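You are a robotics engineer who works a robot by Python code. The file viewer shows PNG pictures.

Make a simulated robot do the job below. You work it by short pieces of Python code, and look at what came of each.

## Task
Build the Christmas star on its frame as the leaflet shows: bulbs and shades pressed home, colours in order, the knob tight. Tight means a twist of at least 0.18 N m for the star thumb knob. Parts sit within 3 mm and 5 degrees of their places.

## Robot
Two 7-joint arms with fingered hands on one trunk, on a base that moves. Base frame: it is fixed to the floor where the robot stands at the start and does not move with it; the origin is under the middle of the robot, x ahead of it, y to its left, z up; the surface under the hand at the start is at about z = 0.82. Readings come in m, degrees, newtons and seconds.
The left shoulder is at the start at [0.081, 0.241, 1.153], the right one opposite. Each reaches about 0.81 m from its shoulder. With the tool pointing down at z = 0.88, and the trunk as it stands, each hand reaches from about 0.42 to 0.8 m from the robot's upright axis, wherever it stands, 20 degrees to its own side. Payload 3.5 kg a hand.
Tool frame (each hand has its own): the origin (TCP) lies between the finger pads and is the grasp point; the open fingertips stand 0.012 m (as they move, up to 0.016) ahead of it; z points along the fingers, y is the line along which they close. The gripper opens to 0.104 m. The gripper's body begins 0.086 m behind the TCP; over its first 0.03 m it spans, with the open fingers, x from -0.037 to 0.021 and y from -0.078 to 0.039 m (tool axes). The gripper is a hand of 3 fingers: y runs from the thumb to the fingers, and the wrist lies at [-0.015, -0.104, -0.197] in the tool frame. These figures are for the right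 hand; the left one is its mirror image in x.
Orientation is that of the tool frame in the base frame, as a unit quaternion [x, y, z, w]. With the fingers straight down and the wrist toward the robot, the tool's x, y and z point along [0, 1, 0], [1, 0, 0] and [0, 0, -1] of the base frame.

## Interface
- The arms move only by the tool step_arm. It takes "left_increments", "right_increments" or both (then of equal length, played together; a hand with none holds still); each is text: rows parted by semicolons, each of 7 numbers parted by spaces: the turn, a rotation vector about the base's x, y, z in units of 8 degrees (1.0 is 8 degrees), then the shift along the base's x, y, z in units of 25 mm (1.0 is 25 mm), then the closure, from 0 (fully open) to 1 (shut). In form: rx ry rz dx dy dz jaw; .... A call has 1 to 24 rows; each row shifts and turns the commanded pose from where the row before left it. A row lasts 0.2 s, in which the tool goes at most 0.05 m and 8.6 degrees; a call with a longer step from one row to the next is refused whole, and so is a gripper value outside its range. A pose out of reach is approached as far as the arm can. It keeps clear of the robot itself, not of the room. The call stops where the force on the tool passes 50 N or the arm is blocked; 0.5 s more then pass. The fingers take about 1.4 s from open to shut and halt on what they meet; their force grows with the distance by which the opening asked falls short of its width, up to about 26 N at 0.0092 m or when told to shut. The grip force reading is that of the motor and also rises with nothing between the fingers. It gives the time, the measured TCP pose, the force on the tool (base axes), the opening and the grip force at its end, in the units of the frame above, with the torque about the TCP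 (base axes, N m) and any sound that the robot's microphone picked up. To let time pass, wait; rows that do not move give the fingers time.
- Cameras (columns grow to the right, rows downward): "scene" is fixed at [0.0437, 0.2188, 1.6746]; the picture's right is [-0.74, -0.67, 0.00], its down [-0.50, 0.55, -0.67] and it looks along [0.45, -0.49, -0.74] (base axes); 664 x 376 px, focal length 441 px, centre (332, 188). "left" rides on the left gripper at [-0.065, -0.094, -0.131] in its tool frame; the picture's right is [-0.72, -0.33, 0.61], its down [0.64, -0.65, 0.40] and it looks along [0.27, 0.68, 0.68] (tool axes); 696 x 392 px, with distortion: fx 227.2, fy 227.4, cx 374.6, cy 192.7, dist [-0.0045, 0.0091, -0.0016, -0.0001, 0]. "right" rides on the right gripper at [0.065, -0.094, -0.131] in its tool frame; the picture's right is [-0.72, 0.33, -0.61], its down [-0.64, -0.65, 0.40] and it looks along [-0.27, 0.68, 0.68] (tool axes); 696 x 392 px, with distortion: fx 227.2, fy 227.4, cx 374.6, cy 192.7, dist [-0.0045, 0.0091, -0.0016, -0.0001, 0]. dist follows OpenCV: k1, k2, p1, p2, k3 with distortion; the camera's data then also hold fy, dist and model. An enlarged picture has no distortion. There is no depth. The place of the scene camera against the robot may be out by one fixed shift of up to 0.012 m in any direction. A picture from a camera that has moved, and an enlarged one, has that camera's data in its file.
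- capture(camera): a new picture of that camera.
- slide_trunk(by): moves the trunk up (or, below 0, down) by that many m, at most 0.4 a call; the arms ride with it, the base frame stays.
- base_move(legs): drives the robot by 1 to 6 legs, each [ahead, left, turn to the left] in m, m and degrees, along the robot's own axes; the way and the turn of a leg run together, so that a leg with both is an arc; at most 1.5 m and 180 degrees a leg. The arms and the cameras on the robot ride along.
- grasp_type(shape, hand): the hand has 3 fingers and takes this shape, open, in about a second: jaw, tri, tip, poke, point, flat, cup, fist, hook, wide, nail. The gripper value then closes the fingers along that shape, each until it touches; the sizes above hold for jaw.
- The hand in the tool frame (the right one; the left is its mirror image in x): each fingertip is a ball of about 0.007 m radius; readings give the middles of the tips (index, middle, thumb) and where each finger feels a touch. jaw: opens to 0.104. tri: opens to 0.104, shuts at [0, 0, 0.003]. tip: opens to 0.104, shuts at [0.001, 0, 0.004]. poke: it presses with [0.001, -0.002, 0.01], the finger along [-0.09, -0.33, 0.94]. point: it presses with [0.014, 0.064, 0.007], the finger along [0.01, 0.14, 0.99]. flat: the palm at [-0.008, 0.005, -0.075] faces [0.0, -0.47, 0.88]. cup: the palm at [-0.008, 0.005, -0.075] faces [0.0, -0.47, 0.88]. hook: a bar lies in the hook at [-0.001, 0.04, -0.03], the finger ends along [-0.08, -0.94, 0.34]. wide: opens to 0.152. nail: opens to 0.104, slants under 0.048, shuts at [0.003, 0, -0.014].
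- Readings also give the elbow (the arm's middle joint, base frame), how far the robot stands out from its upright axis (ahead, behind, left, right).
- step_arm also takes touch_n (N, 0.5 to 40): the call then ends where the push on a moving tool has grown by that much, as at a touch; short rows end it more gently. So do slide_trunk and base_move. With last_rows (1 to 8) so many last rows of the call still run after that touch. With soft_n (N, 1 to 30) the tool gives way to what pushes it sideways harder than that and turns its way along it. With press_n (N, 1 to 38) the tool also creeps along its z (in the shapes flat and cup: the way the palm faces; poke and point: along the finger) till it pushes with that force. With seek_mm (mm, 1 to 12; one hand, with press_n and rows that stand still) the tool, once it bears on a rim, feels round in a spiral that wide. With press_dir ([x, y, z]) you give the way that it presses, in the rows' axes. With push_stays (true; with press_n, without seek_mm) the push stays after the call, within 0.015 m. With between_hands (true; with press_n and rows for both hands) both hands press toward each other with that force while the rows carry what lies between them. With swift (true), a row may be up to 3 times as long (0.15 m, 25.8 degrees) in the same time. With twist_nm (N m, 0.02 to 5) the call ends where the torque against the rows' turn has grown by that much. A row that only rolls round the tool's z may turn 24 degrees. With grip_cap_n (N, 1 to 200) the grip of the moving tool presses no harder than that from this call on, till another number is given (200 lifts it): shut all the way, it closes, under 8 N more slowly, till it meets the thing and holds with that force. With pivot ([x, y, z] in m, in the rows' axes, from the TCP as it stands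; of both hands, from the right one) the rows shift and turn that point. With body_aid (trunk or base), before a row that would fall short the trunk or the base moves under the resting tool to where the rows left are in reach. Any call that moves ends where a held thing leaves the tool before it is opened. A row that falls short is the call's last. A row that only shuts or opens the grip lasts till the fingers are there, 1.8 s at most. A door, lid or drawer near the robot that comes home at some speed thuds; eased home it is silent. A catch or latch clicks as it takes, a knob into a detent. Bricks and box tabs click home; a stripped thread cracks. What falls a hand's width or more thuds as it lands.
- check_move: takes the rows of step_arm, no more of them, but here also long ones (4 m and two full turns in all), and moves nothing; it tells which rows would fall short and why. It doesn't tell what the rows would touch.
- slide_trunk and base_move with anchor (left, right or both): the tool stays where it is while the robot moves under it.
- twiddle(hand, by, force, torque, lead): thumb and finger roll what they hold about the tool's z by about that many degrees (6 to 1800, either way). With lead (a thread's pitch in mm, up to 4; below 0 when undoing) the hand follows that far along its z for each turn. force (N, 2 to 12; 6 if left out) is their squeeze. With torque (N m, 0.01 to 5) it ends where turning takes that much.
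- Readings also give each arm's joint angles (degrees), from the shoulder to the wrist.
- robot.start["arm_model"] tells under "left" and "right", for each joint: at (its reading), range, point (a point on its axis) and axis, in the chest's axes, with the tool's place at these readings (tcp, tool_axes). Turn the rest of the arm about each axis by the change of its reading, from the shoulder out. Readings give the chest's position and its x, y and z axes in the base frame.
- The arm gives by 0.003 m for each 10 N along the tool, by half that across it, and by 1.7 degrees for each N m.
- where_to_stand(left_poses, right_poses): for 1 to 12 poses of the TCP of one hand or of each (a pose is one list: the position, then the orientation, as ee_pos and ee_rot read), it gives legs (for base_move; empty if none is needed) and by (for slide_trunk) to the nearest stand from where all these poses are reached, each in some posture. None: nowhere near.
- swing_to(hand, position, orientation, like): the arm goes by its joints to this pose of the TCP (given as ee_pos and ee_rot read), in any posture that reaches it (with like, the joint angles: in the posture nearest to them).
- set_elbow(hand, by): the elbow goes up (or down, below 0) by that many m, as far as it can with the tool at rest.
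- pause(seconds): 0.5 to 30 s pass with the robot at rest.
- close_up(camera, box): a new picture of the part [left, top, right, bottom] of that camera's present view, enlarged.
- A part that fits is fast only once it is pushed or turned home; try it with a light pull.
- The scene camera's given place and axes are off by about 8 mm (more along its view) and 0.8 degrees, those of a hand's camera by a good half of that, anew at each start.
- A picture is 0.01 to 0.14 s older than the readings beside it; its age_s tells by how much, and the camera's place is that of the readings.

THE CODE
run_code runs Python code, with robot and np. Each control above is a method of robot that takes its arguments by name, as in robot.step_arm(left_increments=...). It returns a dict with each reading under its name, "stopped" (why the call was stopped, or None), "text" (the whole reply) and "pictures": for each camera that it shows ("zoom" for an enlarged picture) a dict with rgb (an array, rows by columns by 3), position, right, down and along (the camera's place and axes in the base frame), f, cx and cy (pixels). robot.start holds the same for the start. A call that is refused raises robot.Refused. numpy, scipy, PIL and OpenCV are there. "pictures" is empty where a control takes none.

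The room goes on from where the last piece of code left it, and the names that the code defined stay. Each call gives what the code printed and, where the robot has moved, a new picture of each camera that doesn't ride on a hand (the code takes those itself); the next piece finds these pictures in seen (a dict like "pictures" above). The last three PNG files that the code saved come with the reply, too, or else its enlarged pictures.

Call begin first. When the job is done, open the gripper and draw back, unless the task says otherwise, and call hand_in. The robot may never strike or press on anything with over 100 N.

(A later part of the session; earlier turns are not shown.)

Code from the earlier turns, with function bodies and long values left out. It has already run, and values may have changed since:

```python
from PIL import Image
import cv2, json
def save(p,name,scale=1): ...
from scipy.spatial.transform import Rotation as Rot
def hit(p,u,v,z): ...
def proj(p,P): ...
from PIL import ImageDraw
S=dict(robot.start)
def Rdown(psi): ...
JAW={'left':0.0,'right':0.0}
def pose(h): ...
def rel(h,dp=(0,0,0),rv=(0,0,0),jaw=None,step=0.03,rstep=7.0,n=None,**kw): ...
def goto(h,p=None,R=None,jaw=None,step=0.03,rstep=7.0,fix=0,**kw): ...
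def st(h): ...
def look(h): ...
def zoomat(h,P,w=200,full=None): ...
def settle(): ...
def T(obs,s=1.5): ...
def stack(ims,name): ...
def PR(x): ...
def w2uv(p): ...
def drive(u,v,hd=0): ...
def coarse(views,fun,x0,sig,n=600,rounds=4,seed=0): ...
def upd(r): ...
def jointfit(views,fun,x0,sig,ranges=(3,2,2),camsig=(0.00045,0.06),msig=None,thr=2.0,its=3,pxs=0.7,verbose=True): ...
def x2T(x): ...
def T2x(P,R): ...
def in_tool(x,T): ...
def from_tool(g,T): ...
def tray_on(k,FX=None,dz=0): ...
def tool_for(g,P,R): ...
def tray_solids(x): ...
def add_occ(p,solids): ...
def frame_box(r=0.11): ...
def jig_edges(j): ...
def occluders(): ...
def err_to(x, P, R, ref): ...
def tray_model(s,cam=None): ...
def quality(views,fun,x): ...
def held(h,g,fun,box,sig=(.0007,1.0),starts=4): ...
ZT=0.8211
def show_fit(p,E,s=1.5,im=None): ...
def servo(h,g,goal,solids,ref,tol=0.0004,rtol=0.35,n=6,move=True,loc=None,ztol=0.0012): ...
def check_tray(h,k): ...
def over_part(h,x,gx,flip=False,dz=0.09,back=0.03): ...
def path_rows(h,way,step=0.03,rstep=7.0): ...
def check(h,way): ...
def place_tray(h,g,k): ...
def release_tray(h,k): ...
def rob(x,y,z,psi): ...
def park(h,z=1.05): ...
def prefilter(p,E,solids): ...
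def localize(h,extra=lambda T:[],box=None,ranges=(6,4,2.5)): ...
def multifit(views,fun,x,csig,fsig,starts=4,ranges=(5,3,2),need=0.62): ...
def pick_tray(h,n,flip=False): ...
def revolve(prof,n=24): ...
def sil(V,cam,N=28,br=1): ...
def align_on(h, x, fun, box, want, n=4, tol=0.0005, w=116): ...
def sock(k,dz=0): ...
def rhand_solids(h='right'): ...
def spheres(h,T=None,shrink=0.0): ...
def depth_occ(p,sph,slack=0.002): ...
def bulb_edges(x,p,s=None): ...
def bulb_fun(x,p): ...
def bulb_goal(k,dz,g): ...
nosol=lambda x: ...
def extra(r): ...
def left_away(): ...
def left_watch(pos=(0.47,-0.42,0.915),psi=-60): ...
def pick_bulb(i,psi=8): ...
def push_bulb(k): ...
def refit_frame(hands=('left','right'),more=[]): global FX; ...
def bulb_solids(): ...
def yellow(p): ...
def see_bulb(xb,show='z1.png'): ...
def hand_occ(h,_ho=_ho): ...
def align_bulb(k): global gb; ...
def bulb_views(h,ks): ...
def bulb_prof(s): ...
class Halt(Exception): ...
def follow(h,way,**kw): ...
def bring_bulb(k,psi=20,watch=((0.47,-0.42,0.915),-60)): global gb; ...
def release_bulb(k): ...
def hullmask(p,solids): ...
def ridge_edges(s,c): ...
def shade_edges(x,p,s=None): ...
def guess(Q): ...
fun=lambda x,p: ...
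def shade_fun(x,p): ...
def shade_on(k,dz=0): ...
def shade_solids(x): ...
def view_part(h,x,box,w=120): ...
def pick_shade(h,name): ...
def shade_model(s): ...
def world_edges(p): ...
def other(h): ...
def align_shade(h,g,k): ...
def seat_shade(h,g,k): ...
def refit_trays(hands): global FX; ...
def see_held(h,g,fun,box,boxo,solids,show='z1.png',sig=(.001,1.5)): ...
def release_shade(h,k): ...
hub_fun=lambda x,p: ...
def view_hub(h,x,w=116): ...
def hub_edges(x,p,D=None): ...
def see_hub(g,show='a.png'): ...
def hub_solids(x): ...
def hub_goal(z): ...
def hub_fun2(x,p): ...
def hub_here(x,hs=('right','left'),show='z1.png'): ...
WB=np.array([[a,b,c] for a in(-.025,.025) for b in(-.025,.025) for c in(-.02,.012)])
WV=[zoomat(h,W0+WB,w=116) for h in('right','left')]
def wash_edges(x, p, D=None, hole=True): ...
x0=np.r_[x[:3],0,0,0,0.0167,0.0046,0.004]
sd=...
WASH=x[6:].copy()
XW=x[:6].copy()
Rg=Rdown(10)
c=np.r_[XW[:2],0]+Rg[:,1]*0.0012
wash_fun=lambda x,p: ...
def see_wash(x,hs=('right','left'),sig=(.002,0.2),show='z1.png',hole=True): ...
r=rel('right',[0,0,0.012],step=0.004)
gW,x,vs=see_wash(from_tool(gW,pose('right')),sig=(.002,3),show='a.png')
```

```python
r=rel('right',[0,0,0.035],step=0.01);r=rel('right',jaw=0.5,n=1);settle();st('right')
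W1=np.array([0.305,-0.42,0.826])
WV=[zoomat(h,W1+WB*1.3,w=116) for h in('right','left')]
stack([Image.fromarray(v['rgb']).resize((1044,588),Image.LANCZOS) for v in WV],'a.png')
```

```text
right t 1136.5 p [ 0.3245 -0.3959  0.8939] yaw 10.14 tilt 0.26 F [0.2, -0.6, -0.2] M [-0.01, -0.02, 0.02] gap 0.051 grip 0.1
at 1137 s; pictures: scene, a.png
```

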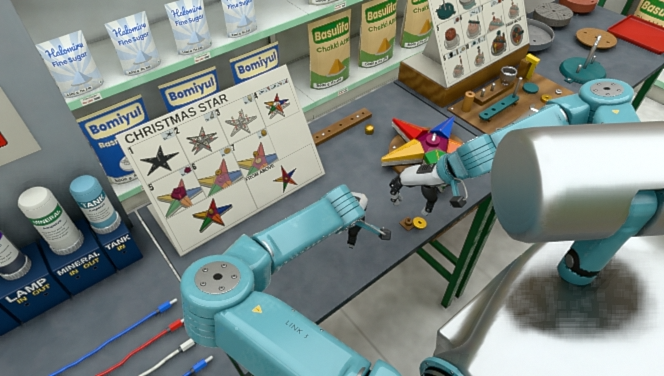

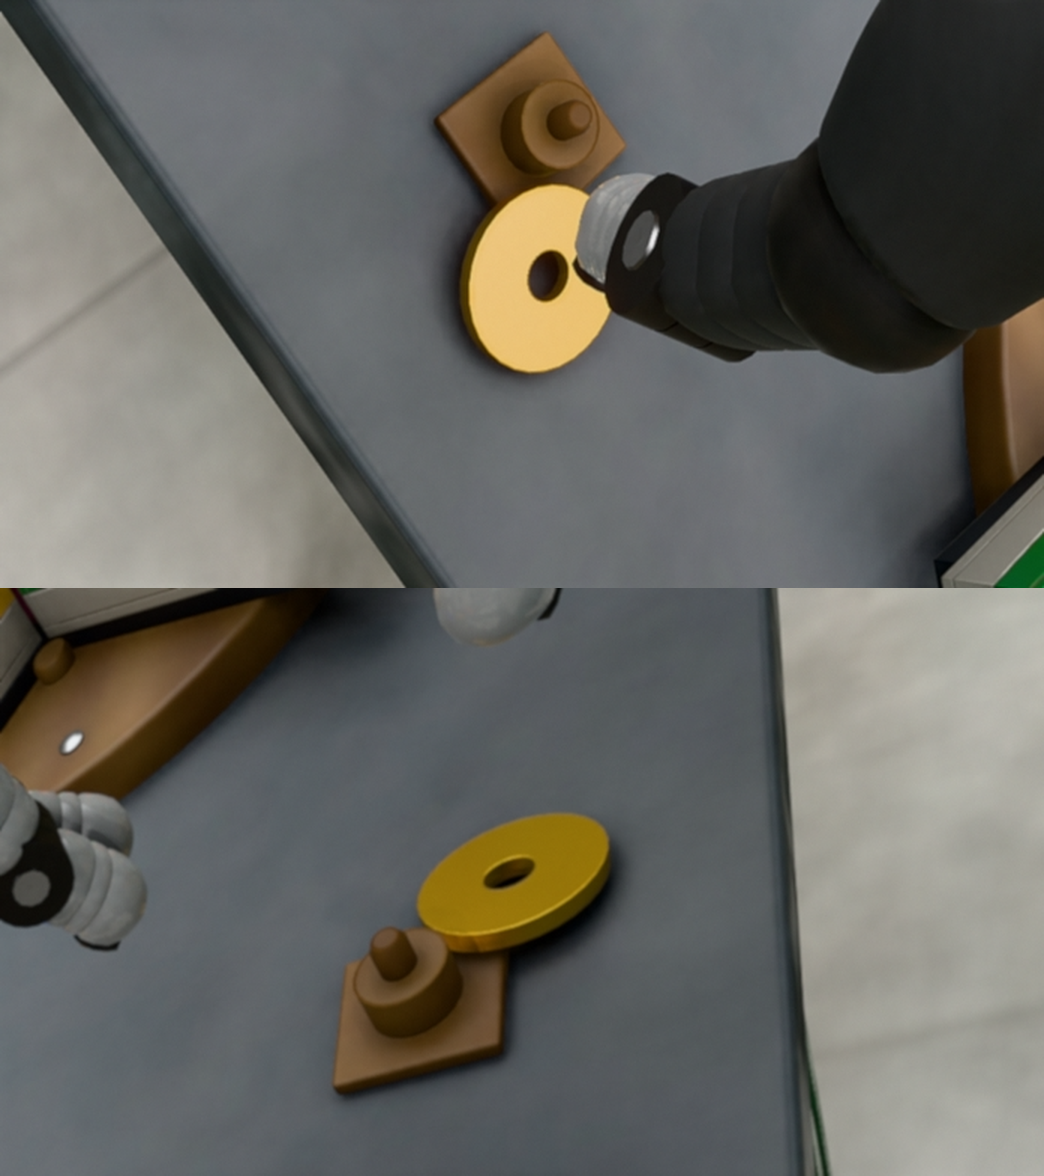

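```python
R_,L_=WV
cW,e=T([(R_,548,276),(L_,510,873-588)]);print(cW,e)
sp=[spheres('right')];vs0=[depth_occ(v,sp) for v in WV]
best=[]
for s in range(8):
    x0=coarse(vs0,wash_fun,np.r_[cW,0,-8,10],[.0006]*3+[1e-6,7,7],n=400,seed=s)
    xx,sd,v2,info=jointfit(vs0,wash_fun,x0,[.002]*3+[0,5,5],ranges=(7,5,3,2),verbose=False);best.append((quality(v2,wash_fun,xx),xx,v2))
best.sort(key=lambda a:-a[0]);q,XW,v2=best[0];print([round(b[0]) for b in best],XW.round(4),PR(XW)[1][:,2].round(3))
stack([show_fit(p,wash_fun(XW,p)) for p in v2],'b.png')
for nm,a,b in [('c1',(437,120),(502,1047)),('c2',(546,35),(336,1087)),('c3',(623,146),(348,965)),('peg',(578,113),(386,938))]:
    print(nm,T([(R_,*a),(L_,b[0],b[1]-588)]))
print(w2uv(XW[:2]), [w2uv(hit(R_,u/1.5,v/1.5,ZT)[:2]).round(4) for u,v in[(250,315),(400,520)]])
```

```text
[ 0.30224217 -0.41755862  0.83005994] 6.659737210313124e-05
[99, 98, 98, 98, 98, 98, 98, 98] [ 0.303  -0.4186  0.8284  0.     -6.1121  8.1046] [-0.105 -0.141  0.984]
c1 (array([ 0.31014014, -0.38143687,  0.82479091]), np.float64(0.0003554925144328248))
c2 (array([ 0.34064672, -0.38696779,  0.82486284]), np.float64(6.544624584748016e-05))
c3 (array([ 0.33487604, -0.41611748,  0.82665092]), np.float64(0.0002118684706433269))
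peg (array([ 0.32232082, -0.39803131,  0.84536149]), np.float64(1.233123674155231e-05))
[ 0.36919038 -0.36155944] [array([ 0.3269, -0.3305]), array([ 0.3275, -0.3742])]
at 1137 s; pictures: b.png
```

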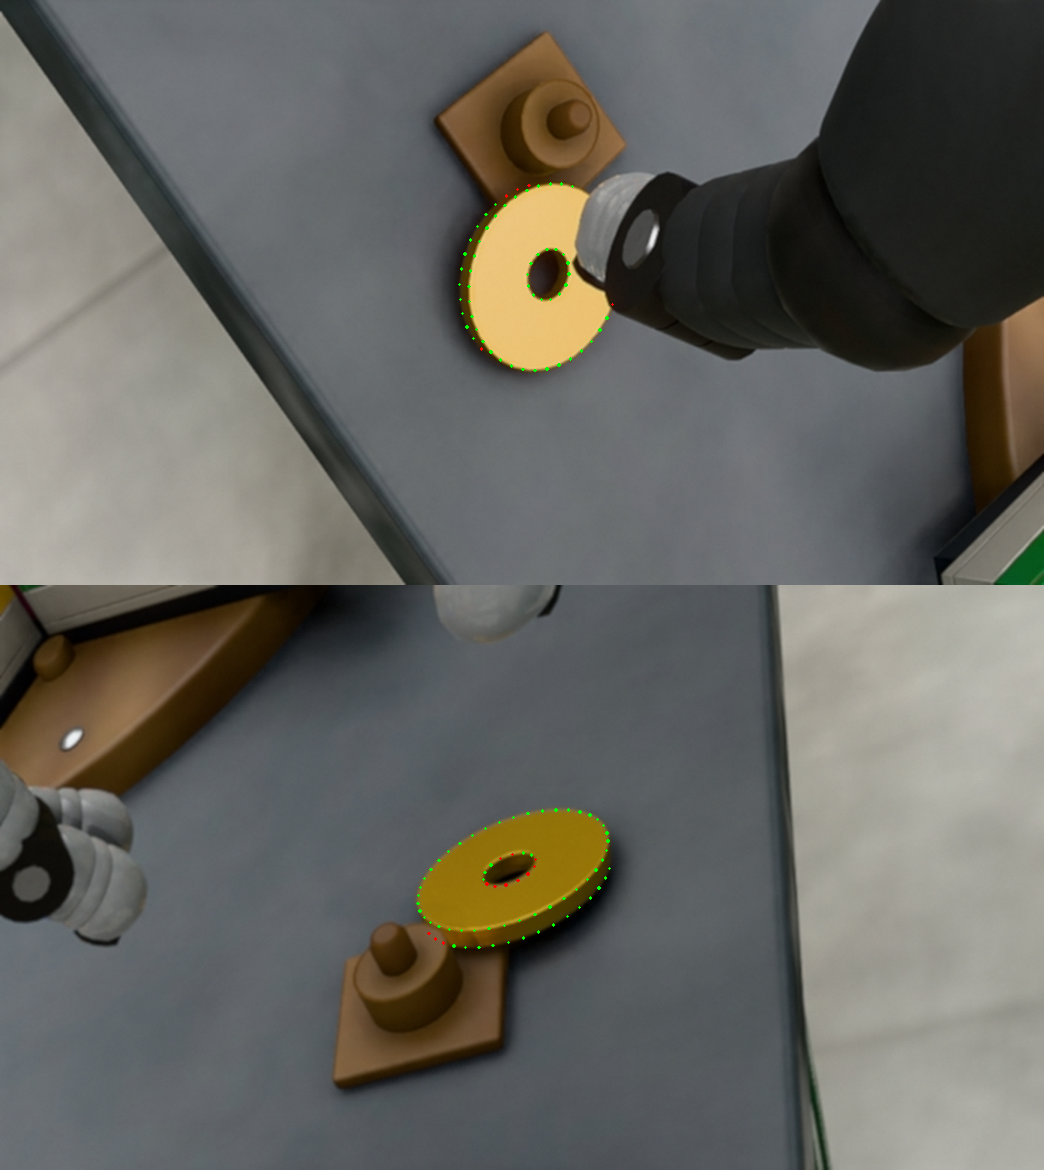

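```python
follow('right',[(np.array([0.335,-0.425,0.895]),Rdown(-20))])
upd(robot.grasp_type(shape='nail',hand='right'));JAW['right']=0;st('right');print(S['right_fingertips'])
ims=[]
for j in (0.5,0.57,0.68):
    rel('right',jaw=j,n=1);settle();st('right');print(S['right_fingertips'])
    if j>0.55:
        pp,RR=pose('right');ims.append(Image.fromarray(zoomat('left',pp+WB*1.2+[0,0,0.012],w=116)['rgb']).resize((1044,588),Image.LANCZOS))
stack(ims,'a.png')
save(zoomat('right',pp+WB*1.2+[0,0,0.012],w=116),'b.png',1.5)
```

```text
right q [93.5, 52.1, -96.1, 133.0, 42.4, -87.1, 95.6] elbow [0.1178, -0.6596, 1.1231]
right t 1138.9 p [ 0.3343 -0.4273  0.898 ] yaw -19.95 tilt 0.26 F [0.4, -0.2, 0.2] M [0.03, 0.0, 0.01] gap 0.0902 grip 0.1
[[-0.0001, 0.0584, 0.0016], [-0.0094, -0.0038, -0.0423], [0.0002, -0.0586, 0.0012]]
right t 1140.7 p [ 0.3342 -0.4272  0.898 ] yaw -19.95 tilt 0.26 F [-0.8, -0.5, -0.7] M [-0.01, 0.01, -0.03] gap 0.0516 grip 0.1
[[-0.0003, 0.0326, -0.0115], [-0.0089, -0.003, -0.0469], [-0.0001, -0.0335, -0.0119]]
right t 1142.3 p [ 0.3342 -0.4272  0.898 ] yaw -19.95 tilt 0.26 F [0.5, 0.7, 0.0] M [0.0, 0.0, 0.02] gap 0.0439 grip 0.0
[[0.0001, 0.0289, -0.0136], [-0.0096, -0.0046, -0.0475], [0.0005, -0.0305, -0.0144]]
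right t 1144.0 p [ 0.3342 -0.4272  0.898 ] yaw -19.95 tilt 0.26 F [0.3, -0.5, -0.6] M [-0.01, 0.03, 0.01] gap 0.0335 grip 0.1
[[0.0028, 0.0237, -0.0129], [-0.0092, -0.003, -0.0471], [0.0018, -0.0252, -0.0149]]
at 1144 s; pictures: scene, a.png, b.png
```

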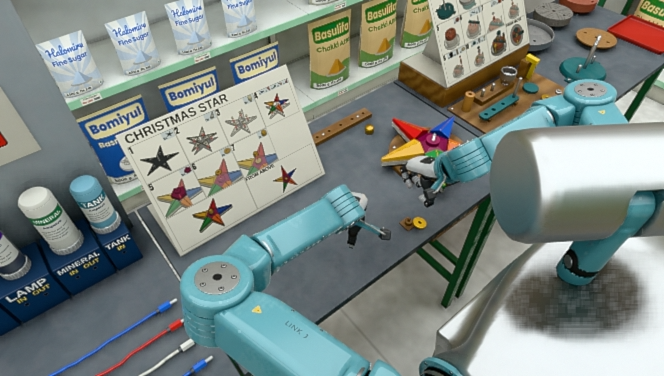

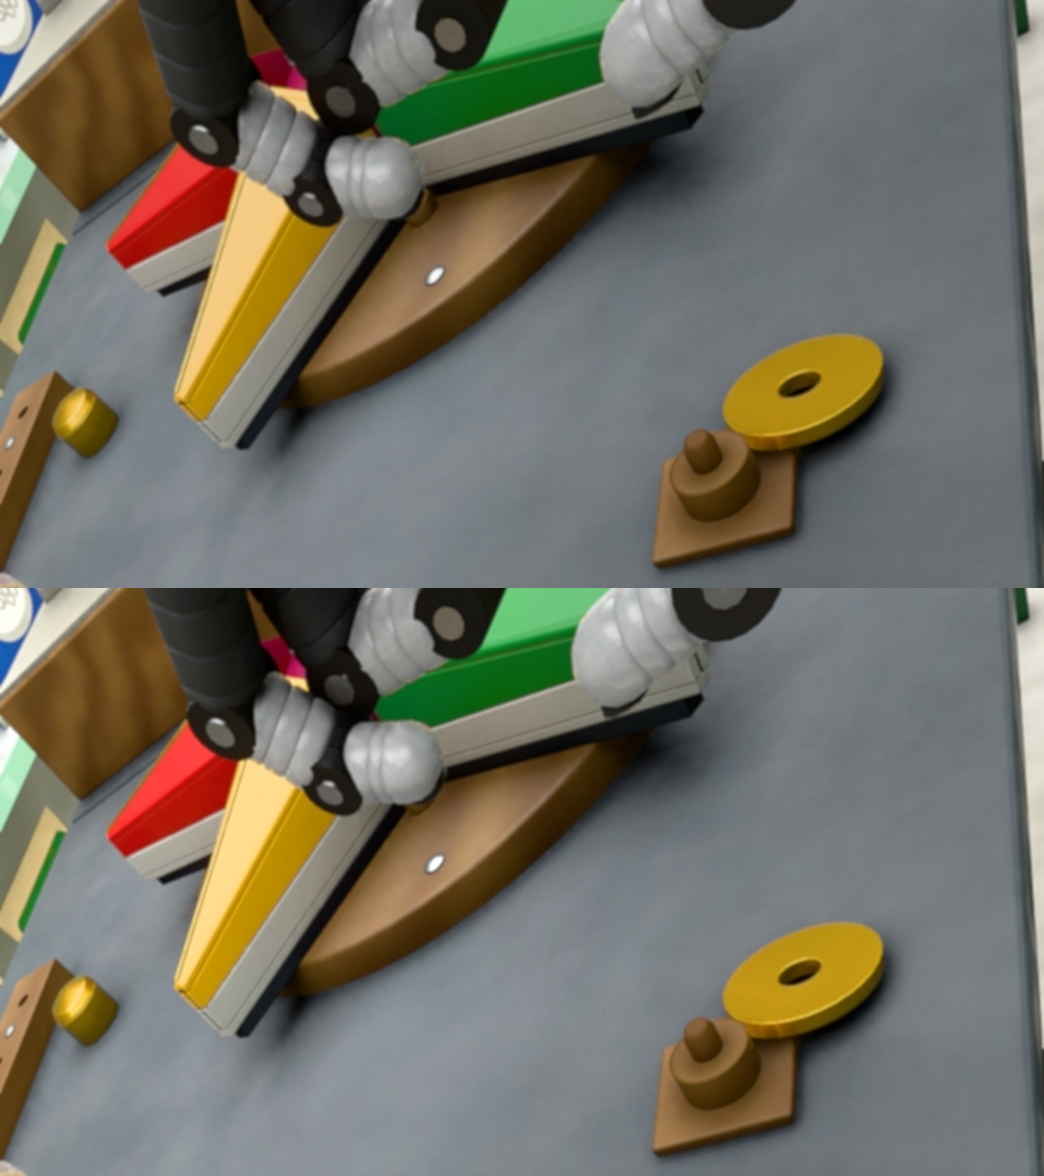

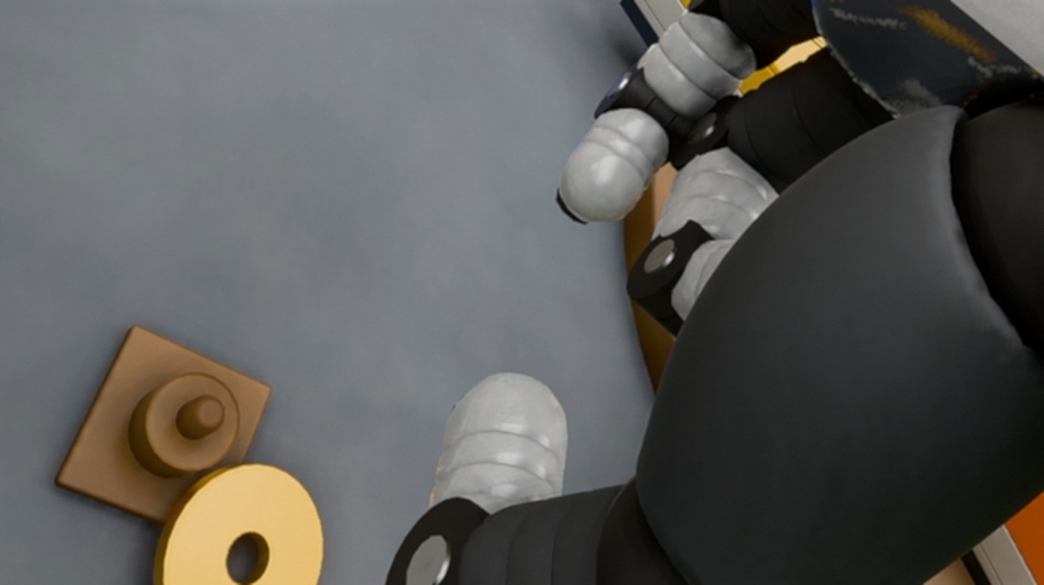

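```python
PL0=pose('left')
L_=look('left');pp,RR=PL0
Rn=Rot.from_rotvec(np.radians(22)*L_['right']).as_matrix()@RR
check('left',[(pp+[0.0,0.02,0.01],Rn)]);check('right',[(np.array([0.37,-0.405,0.975]),Rdown(15))])
follow('left',[(pp+[0.0,0.02,0.01],Rn)],touch_n=4)
follow('right',[(np.array([0.37,-0.405,0.975]),Rdown(15))]);settle()
pp,RR=pose('right');vL=zoomat('left',pp+WB*1.2+[0,0,0.02],w=116);print(vL['position'],RR.T@(vL['position']-pp))
tips=np.array(S['right_fingertips']);print(tips)
G=np.array([pp+RR@[0.002,y,z] for y in np.arange(-0.035,0.036,0.005) for z in np.arange(-0.02,0.0,0.005)])
im=Image.fromarray(vL['rgb']).resize((1392,784),Image.LANCZOS);d=ImageDraw.Draw(im)
for u,v in (proj(vL,G)+0.5)*2: d.ellipse([u-1.5,v-1.5,u+1.5,v+1.5],fill=(255,0,0))
for u,v in (proj(vL,pp+tips@RR.T)+0.5)*2: d.ellipse([u-3,v-3,u+3,v+3],fill=(0,255,0))
im.save('a.png')
```

```text
check: every row is in reach
left fingertips at the last pose, as now bent (base frame): [[0.385, -0.279, 0.893], [0.402, -0.274, 0.891], [0.374, -0.213, 0.873]]
check: every row is in reach
right fingertips at the last pose, as now bent (base frame): [[0.392, -0.397, 0.987], [0.369, -0.414, 1.022], [0.345, -0.409, 0.99]]
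left q [97.0, 34.9, -108.4, 107.1, 68.5, -18.5, 21.6] elbow [0.3096, 0.1694, 1.1318]
right q [104.5, 55.0, -91.8, 123.0, 66.1, -64.6, 49.7] elbow [0.1069, -0.6712, 1.1673]
[ 0.29777108 -0.13552199  0.99134699] [ 0.27857118 -0.00265729 -0.01678219]
[[ 0.0028  0.0237 -0.0129]
 [-0.0092 -0.003  -0.0471]
 [ 0.0018 -0.0252 -0.0149]]
at 1147 s; pictures: scene, a.png
```

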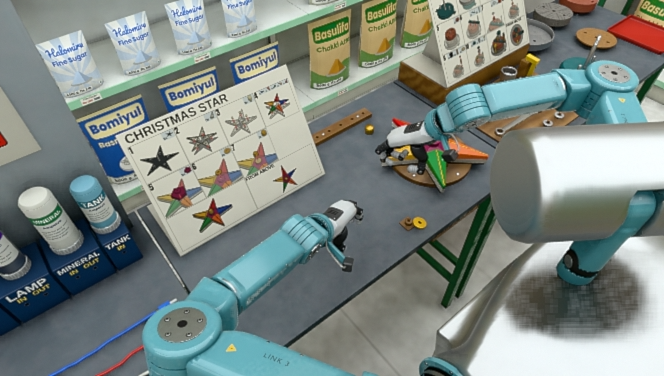

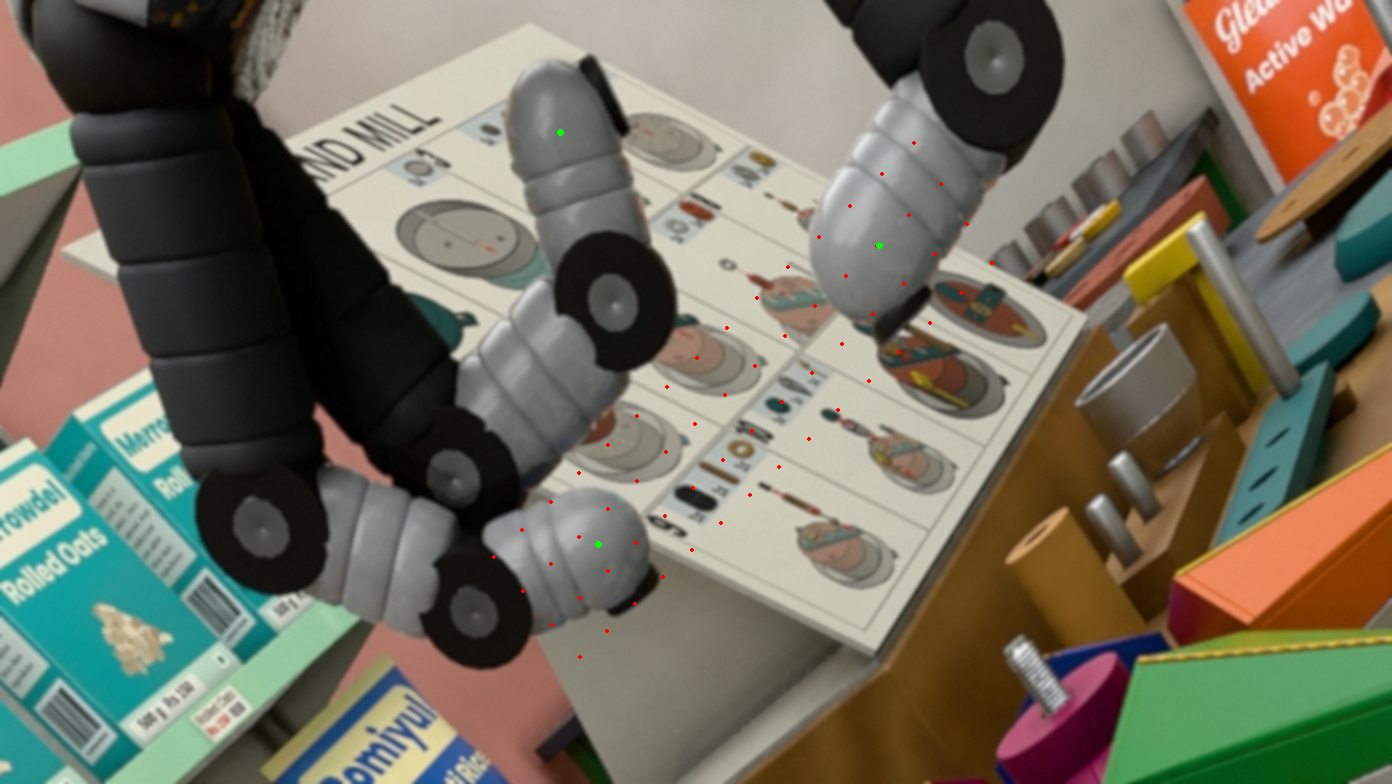

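```python
def side_view(name,z0=-0.01,z1=0.016):
    settle();pp,RR=pose('right');vL=zoomat('left',pp+WB*1.2+[0,0,0.008],w=116);tips=np.array(S['right_fingertips']);print(tips,S['right_opening'] if 'right_opening' in S else '')
    # rectified into the tool's y-z plane, 12 px per mm
    ys=np.arange(0.045,-0.045,-1/12000);zs=np.arange(-0.025,0.02,1/12000);Y,Z=np.meshgrid(ys,zs)
    P=pp+np.stack([np.full(Y.size,0.002),Y.ravel(),Z.ravel()],-1)@RR.T;uv=proj(vL,P).reshape(Y.shape+(2,)).astype(np.float32)
    im=Image.fromarray(cv2.remap(vL['rgb'],uv[...,0],uv[...,1],cv2.INTER_CUBIC));d=ImageDraw.Draw(im,'RGBA')
    for z in np.arange(-0.02,0.02,0.005): v=(z+0.025)*12000;d.line([(0,v),(im.width,v)],fill=(255,0,0,200 if abs(z)<1e-6 else 70));d.text((2,v),'%d'%round(z*1000),fill=(255,0,0,255))
    for t in tips: u,v=(0.045-t[1])*12000,(t[2]+0.025)*12000;d.ellipse([u-84,v-84,u+84,v+84],outline=(0,255,0,255))
    return im
ims=[]
for sh in('tip','tri'):
    upd(robot.grasp_type(shape=sh,hand='right'));JAW['right']=0;rel('right',jaw=0.72,n=1);ims.append(side_view(sh))
stack(ims,'a.png')
```

```text
[[-0.0001  0.0216  0.0043]
 [-0.0087 -0.0038 -0.0468]
 [-0.0004 -0.0233  0.0028]] 
[[ 0.0091  0.0218  0.0039]
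 [-0.0088  0.0224  0.0042]
 [ 0.0001 -0.0216  0.0028]]
at 1154 s; pictures: scene, a.png
```

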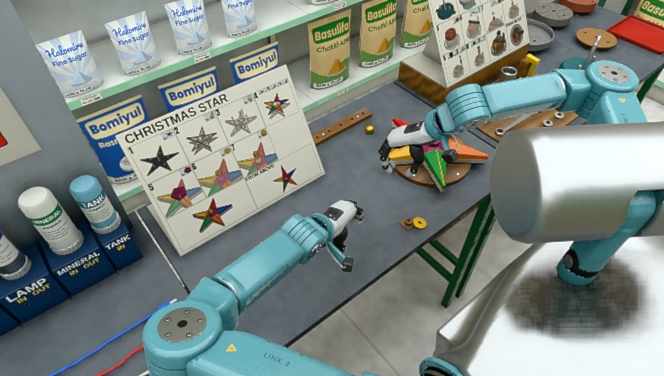

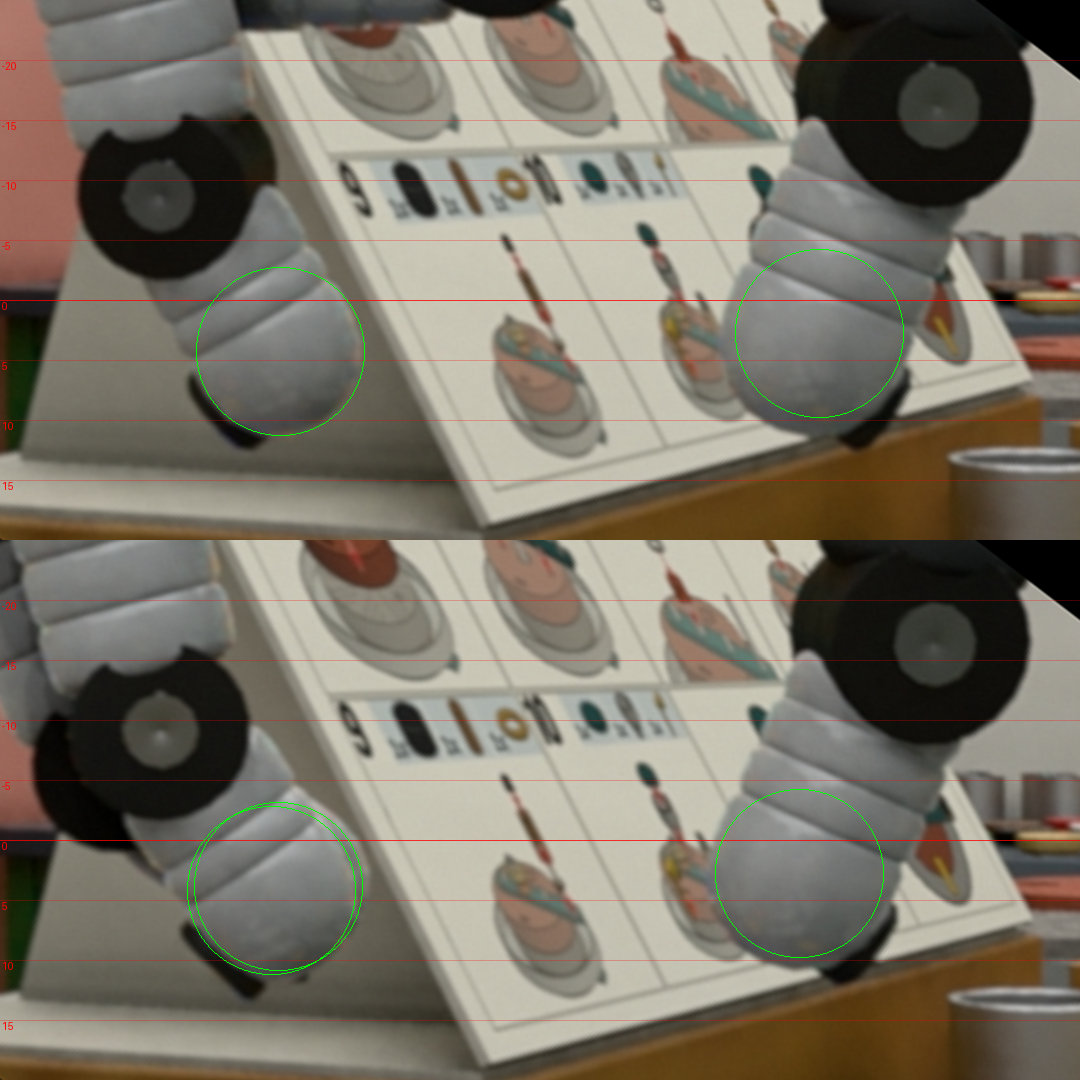

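```python
follow('left',[(np.array([0.38,-0.17,0.96]),Rdown(-55))])
drive(-0.06,-0.11)
st('right');st('left')
PW=-33
r=check('right',[(np.array([0.31,-0.42,0.90]),Rdown(PW)),(np.array([0.303,-0.4186,0.816]),Rdown(PW)),(np.array([0.36,-0.445,0.82]),Rdown(PW)),(np.array([0.37,-0.47,0.915]),Rdown(PW)),(np.array([0.415,-0.6345,0.915]),Rdown(PW)),(np.array([0.415,-0.6345,0.88]),Rdown(PW))])
r=check('left',[(np.array([0.43,-0.24,0.93]),Rdown(-75)),(np.array([0.43,-0.28,0.865]),Rdown(-80))])
```

```text
left q [112.0, 41.0, -103.7, 121.0, 70.0, -50.6, 44.0] elbow [0.2936, 0.1999, 1.2014]
base [-0.078, -0.0906, -9.3] [-0.062 -0.102] None
right t 1156.7 p [ 0.384  -0.3371  0.9741] yaw 14.95 tilt 0.23 F [-0.5, 0.0, 0.3] M [0.0, -0.01, 0.0] gap 0.0289 grip 0.0
left t 1156.7 p [ 0.3926 -0.1028  0.9596] yaw -54.83 tilt 0.47 F [0.3, 0.8, -0.2] M [0.0, -0.01, -0.03] gap 0.0521 grip 0.2
check: every row is in reach
right fingertips at the last pose, as now bent (base frame): [[0.438, -0.639, 0.876], [0.428, -0.654, 0.876], [0.396, -0.623, 0.877]]
check: every row is in reach
left fingertips at the last pose, as now bent (base frame): [[0.427, -0.314, 0.861], [0.444, -0.311, 0.861], [0.424, -0.245, 0.862]]
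at 1157 s; pictures: scene
```

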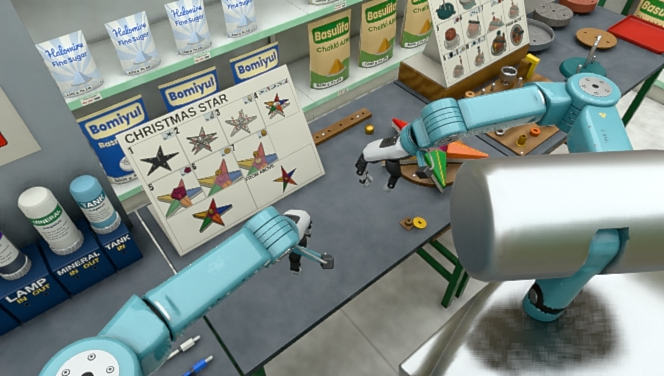

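```python
follow('right',[(np.array([0.325,-0.42,0.91]),Rdown(PW))])
upd(robot.grasp_type(shape='nail',hand='right'));JAW['right']=0;rel('right',jaw=0.57,n=1)
Rg=Rdown(PW);c=np.r_[XW[:2]+[0.0002,0.0003],0]-Rg[:,0]*0.002
follow('right',[(np.r_[c[:2],0.845],Rg)],step=0.015)
follow('left',[(np.array([0.43,-0.24,0.93]),Rdown(-75)),(np.array([0.43,-0.28,0.865]),Rdown(-80))]);settle();st('right')
gW,x,vs=see_wash(XW,sig=(.002,1),show='a.png');print(S['right_fingertips'])
```

```text
right q [95.7, 61.5, -96.1, 136.2, 45.0, -90.9, 100.8] elbow [0.0892, -0.6188, 1.1396]
right q [86.5, 61.3, -102.5, 135.7, 31.9, -87.3, 105.9] elbow [0.0813, -0.6165, 1.1138]
left q [94.3, 4.8, -100.5, 71.1, 91.8, -41.2, -5.2] elbow [0.3347, 0.0796, 1.1239]
right t 1166.9 p [ 0.3026 -0.4208  0.8465] yaw -33.03 tilt 0.23 F [0.3, 0.4, 0.9] M [0.01, 0.01, -0.02] gap 0.0438 grip 0.1
washer [ 0.3034 -0.4187  0.828   0.     -5.9507  8.186 ] [90, 90, 90, 90] [(63, 64), (47, 71)] in tool [ 1.67 -0.28 18.12] [-0.179 -0.01  -0.984]
[[0.001, 0.0286, -0.0143], [-0.0094, -0.0033, -0.0469], [0.0012, -0.0306, -0.0142]]
at 1167 s; pictures: scene, a.png
```

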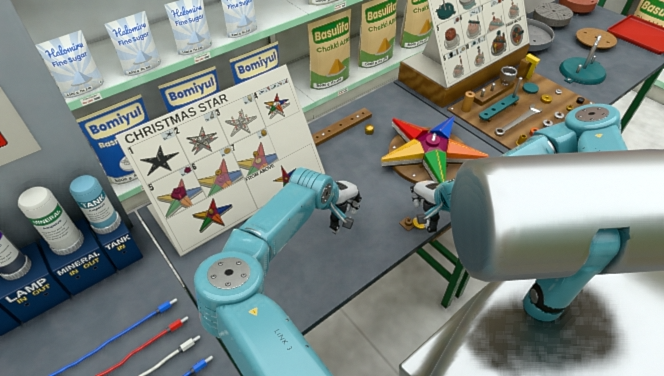

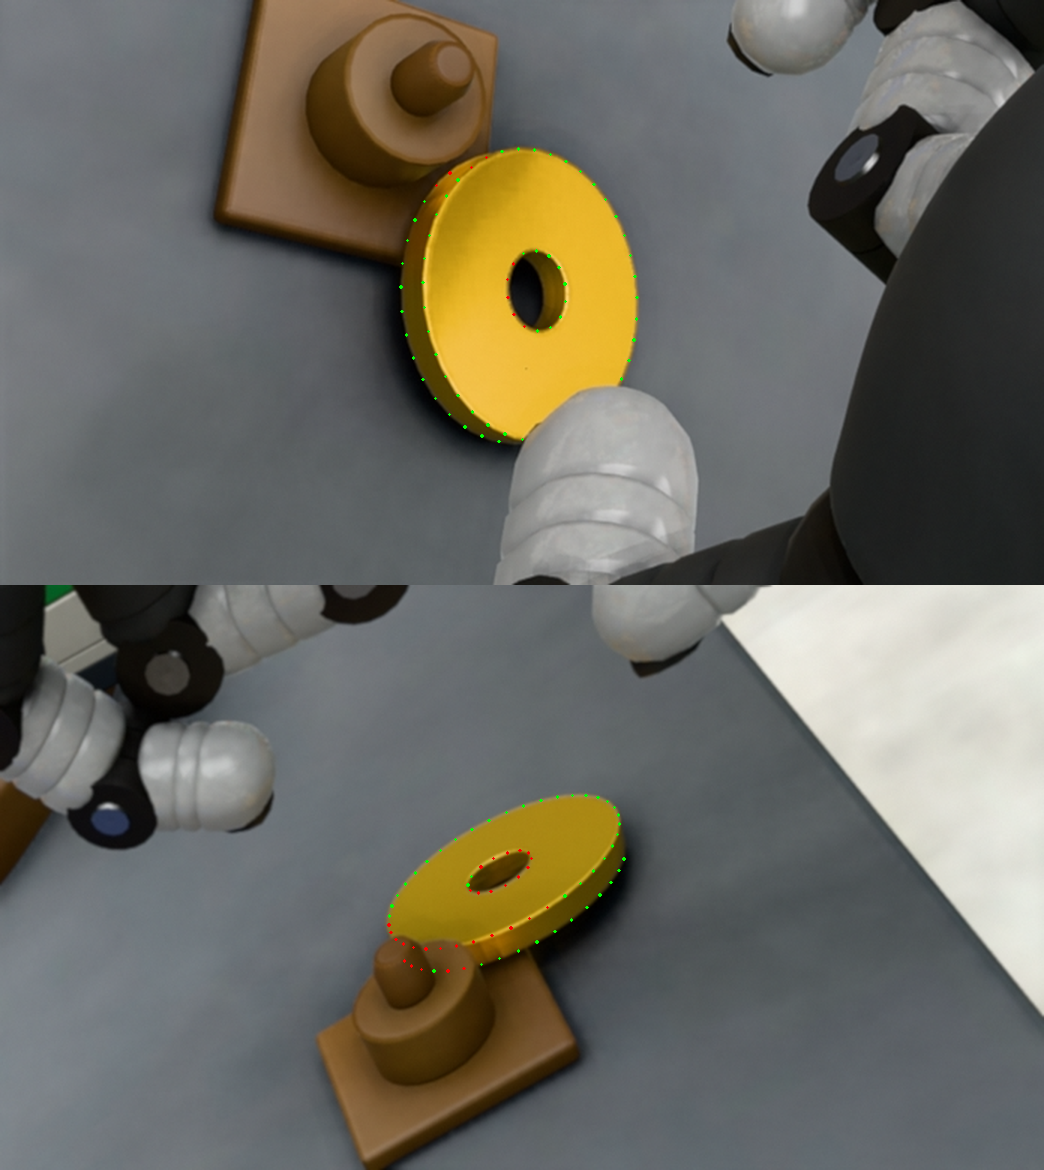

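```python
r=rel('right',np.r_[(Rg[:,1]*0.0005)[:2],-0.026],step=0.004,touch_n=3);settle();st('right')
gW,x,vs=see_wash(x,sig=(.0015,0.5),show='a.png');print(S['right_fingertips'],S.get('right_touch'))
```

```text
right t 1169.3 p [ 0.3037 -0.4222  0.8198] yaw -33.03 tilt 0.23 F [0.0, -0.2, 0.6] M [0.0, 0.01, -0.01] gap 0.0438 grip 0.1
washer [ 0.3039 -0.4182  0.8283  0.     -6.1522  8.0285] [76, 75, 74, 74] [(47, 56), (44, 71)] in tool [ 3.3  -1.58 -8.6 ] [-0.179 -0.014 -0.984]
[[0.001, 0.0286, -0.0143], [-0.0094, -0.0033, -0.0469], [0.0012, -0.0306, -0.0142]] None
at 1169 s; pictures: scene, a.png
```

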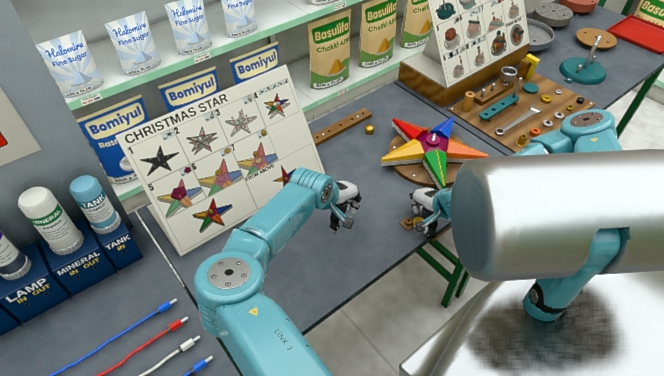

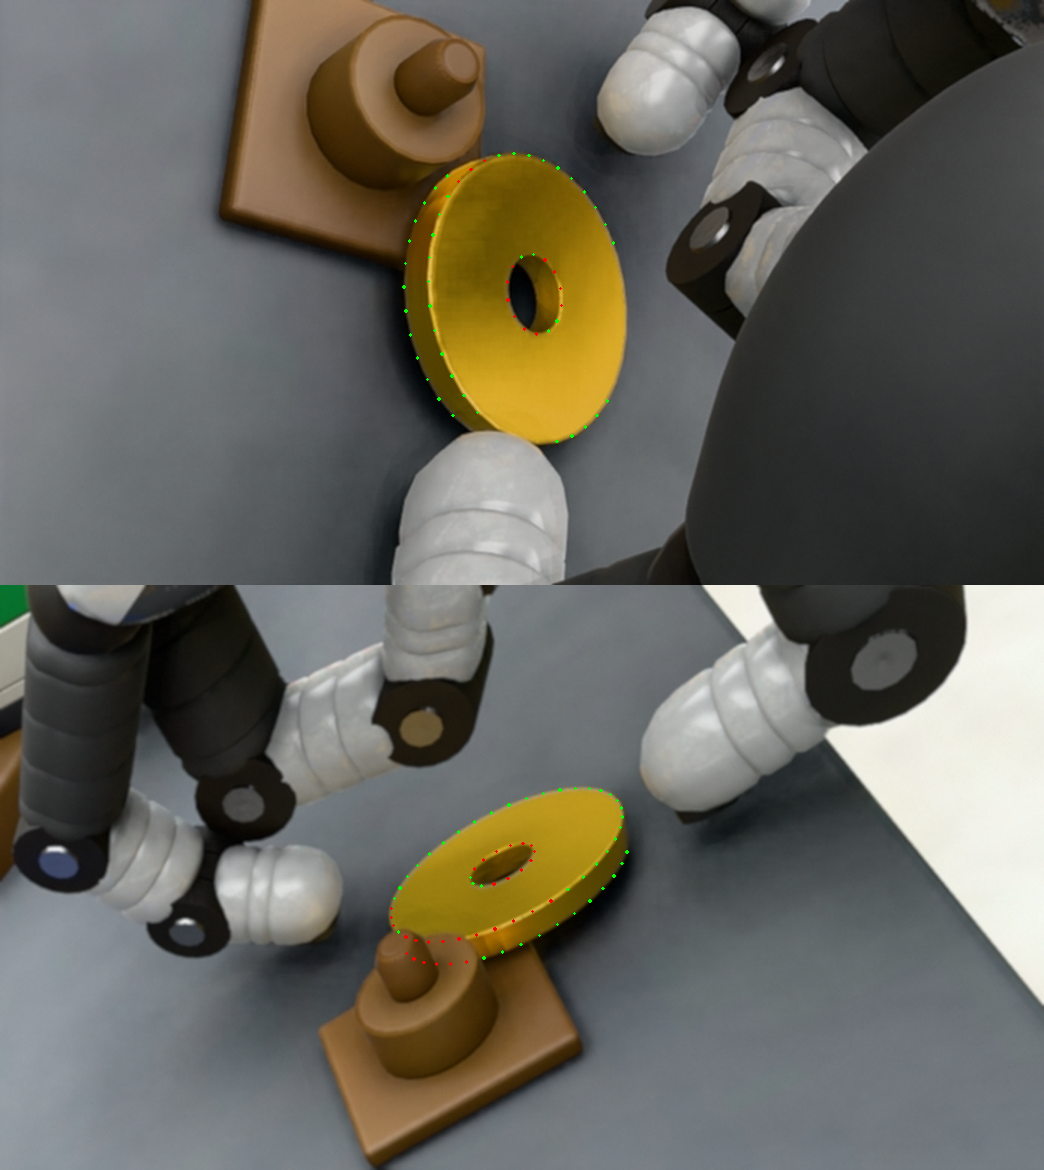

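```python
for i in range(3):
    e=np.array([gW[0][0]*1000+0.36-2.3,gW[0][1]*1000+0.9])
    if abs(e[0])<0.5 and abs(e[1])<0.9: break
    rel('right',(Rg[:,0]*e[0]+Rg[:,1]*e[1])*0.00085);settle();gW,x,vs=see_wash(x,sig=(.0015,0.5),show='a.png')
r=rel('right',n=4,press_n=3);st('right');print(extra(r),S['right_fingertips'],S.get('right_touch'))
gW,x,vs=see_wash(x,sig=(.0015,0.5),show='a.png')
```

```text
washer [ 0.3037 -0.4175  0.8287  0.     -5.9615  8.0182] [76, 75, 75, 75] [(48, 56), (46, 71)] in tool [ 2.05 -1.41 -9.12] [-0.177 -0.011 -0.984]
right t 1171.4 p [ 0.3033 -0.4221  0.8148] yaw -33.03 tilt 0.23 F [-0.2, -0.2, 0.7] M [-0.01, -0.02, -0.03] gap 0.0438 grip 0.1
["right joints allow a turn about the tool's z of: [70.0, -60.0]"] [[0.001, 0.0286, -0.0143], [-0.0094, -0.0033, -0.0469], [0.0012, -0.0306, -0.0142]] None
washer [ 0.3033 -0.4188  0.8283 -0.     -6.0258  7.77  ] [78, 78, 78, 76] [(52, 56), (47, 71)] in tool [  2.26  -1.51 -13.88] [-0.174 -0.014 -0.985]
at 1171 s; pictures: scene, a.png
```

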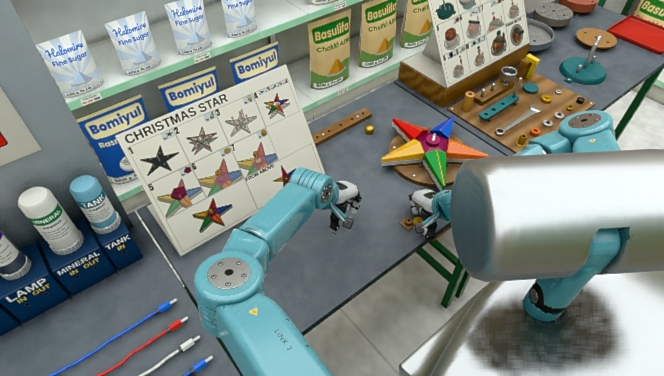

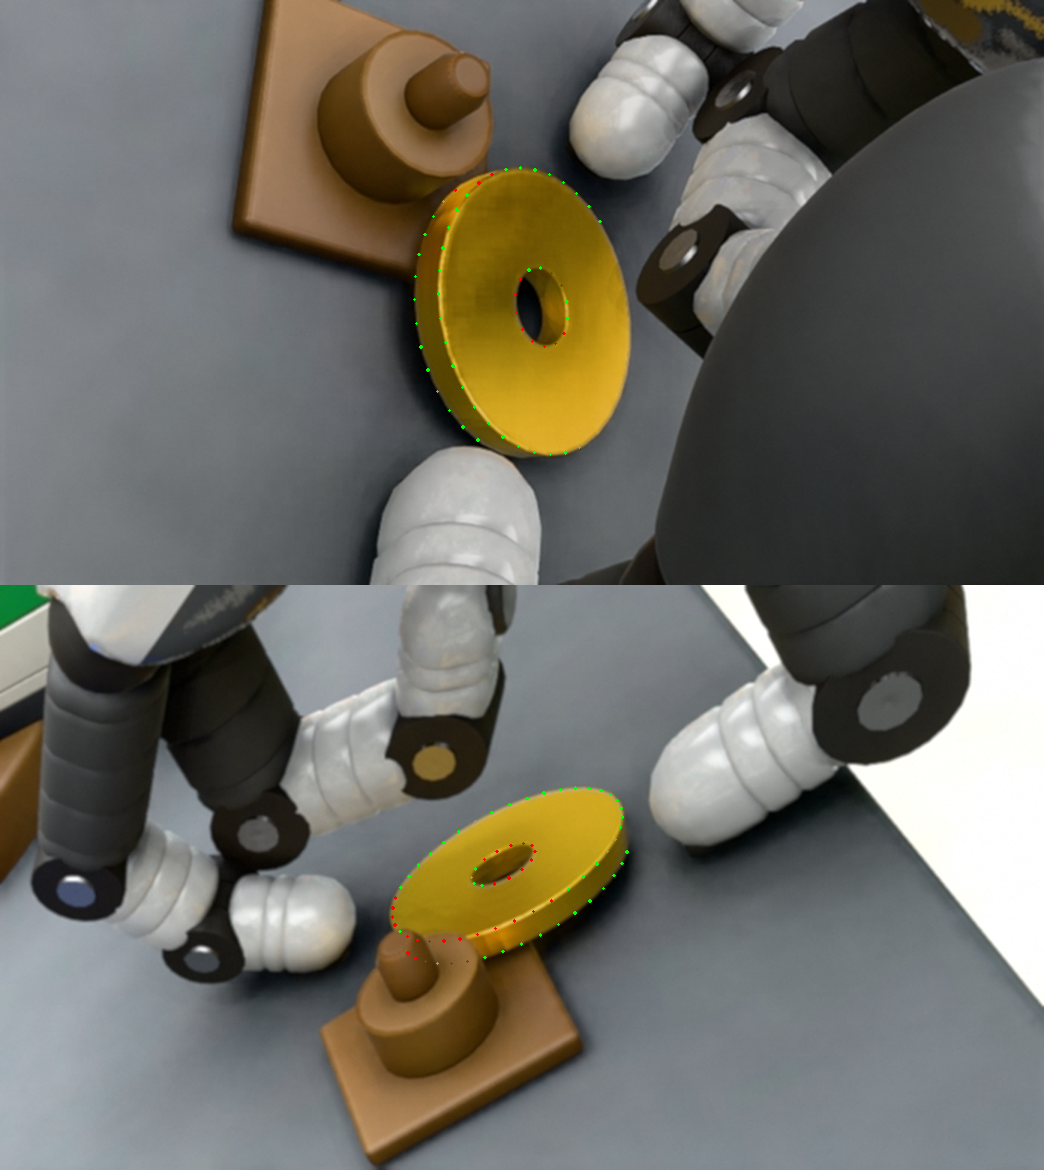

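```python
r=rel('right',jaw=0.8,n=5,press_n=3,grip_cap_n=5);st('right');print(r['text'])
settle();st('right');print(S['right_fingertips'],S.get('right_touch'))
gW,x,vs=see_wash(x,sig=(.0015,3),show='a.png')
```

```text
right t 1174.2 p [ 0.3022 -0.4198  0.8126] yaw -33.13 tilt 0.26 F [-0.6, 0.3, 2.4] M [-0.04, -0.03, -0.01] gap 0.0281 grip 5.3
t: 1174.2
left_ee_pos: [0.4309, -0.2805, 0.8651]
left_ee_rot: [0.996, 0.091, -0.002, -0.001]
left_wrist_force: [0.3, 0.4, 0.2]
left_mean force: [-0.12, 0.04, 0.2]
left_moment: [0.0, 0.03, 0.01]
left_finger_gap: 0.0521
left_grasp_force: 0.1
left_shape: tri
left_fingertips: [[-0.0081, 0.0343, 0.0035], [0.0087, 0.0343, 0.0039], [0.0007, -0.0345, 0.0034]]
left_joint angles: [94.3, 4.9, -100.6, 71.2, 91.7, -41.0, -5.0]
left_elbow: [0.3347, 0.0796, 1.1239]
right_ee_pos: [0.3022, -0.4198, 0.8126]
right_ee_rot: [0.879, 0.476, -0.002, 0.001]
right_wrist_force: [-0.6, 0.3, 2.4]
right_mean force: [-1.03, -0.3, 2.66]
right_moment: [-0.04, -0.03, -0.01]
right_finger_gap: 0.0281
right_grasp_force: 5.3
right_shape: nail
right_fingertips: [[0.0024, 0.0192, -0.0148], [-0.0092, -0.0025, -0.0574], [0.001, -0.0225, -0.0147]]
right_touch: [[0.002, 0.0156, -0.0123], -, [0.0024, -0.0175, -0.0152]]
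right_joint angles: [82.0, 59.8, -104.0, 132.3, 26.5, -84.8, 107.6]
right_elbow: [0.0843, -0.6115, 1.094]
right joints allow a turn about the tool's z of: [70.0, -60.0]
trunk travel left (down, up): [-0.252, 0.503]
robot x, y, heading: [-0.0779, -0.0903, -9.3]
stands out: [0.573, 0.24, 0.305, 0.552]
chest position: [-0.0193, -0.1016, 1.1581]
chest axes: [[0.9729, -0.1578, -0.1688], [0.1601, 0.9871, -0.0001], [0.1666, -0.027, 0.9857]]
right t 1174.7 p [ 0.3022 -0.4198  0.8126] yaw -33.13 tilt 0.26 F [-1.1, -1.2, 2.5] M [0.01, -0.01, 0.01] gap 0.0281 grip 5.1
[[0.0024, 0.0192, -0.0148], [-0.0092, -0.0025, -0.0574], [0.001, -0.0225, -0.0147]] [[0.0025, 0.0159, -0.012], None, [0.0019, -0.0169, -0.0144]]
washer [ 0.3028 -0.4178  0.828  -0.     -1.4633  9.3386] [52, 52, 52, 52] [(34, 39), (35, 59)] in tool [  2.06  -1.39 -15.38] [-0.154  0.067 -0.986]
at 1175 s; pictures: scene, a.png
```

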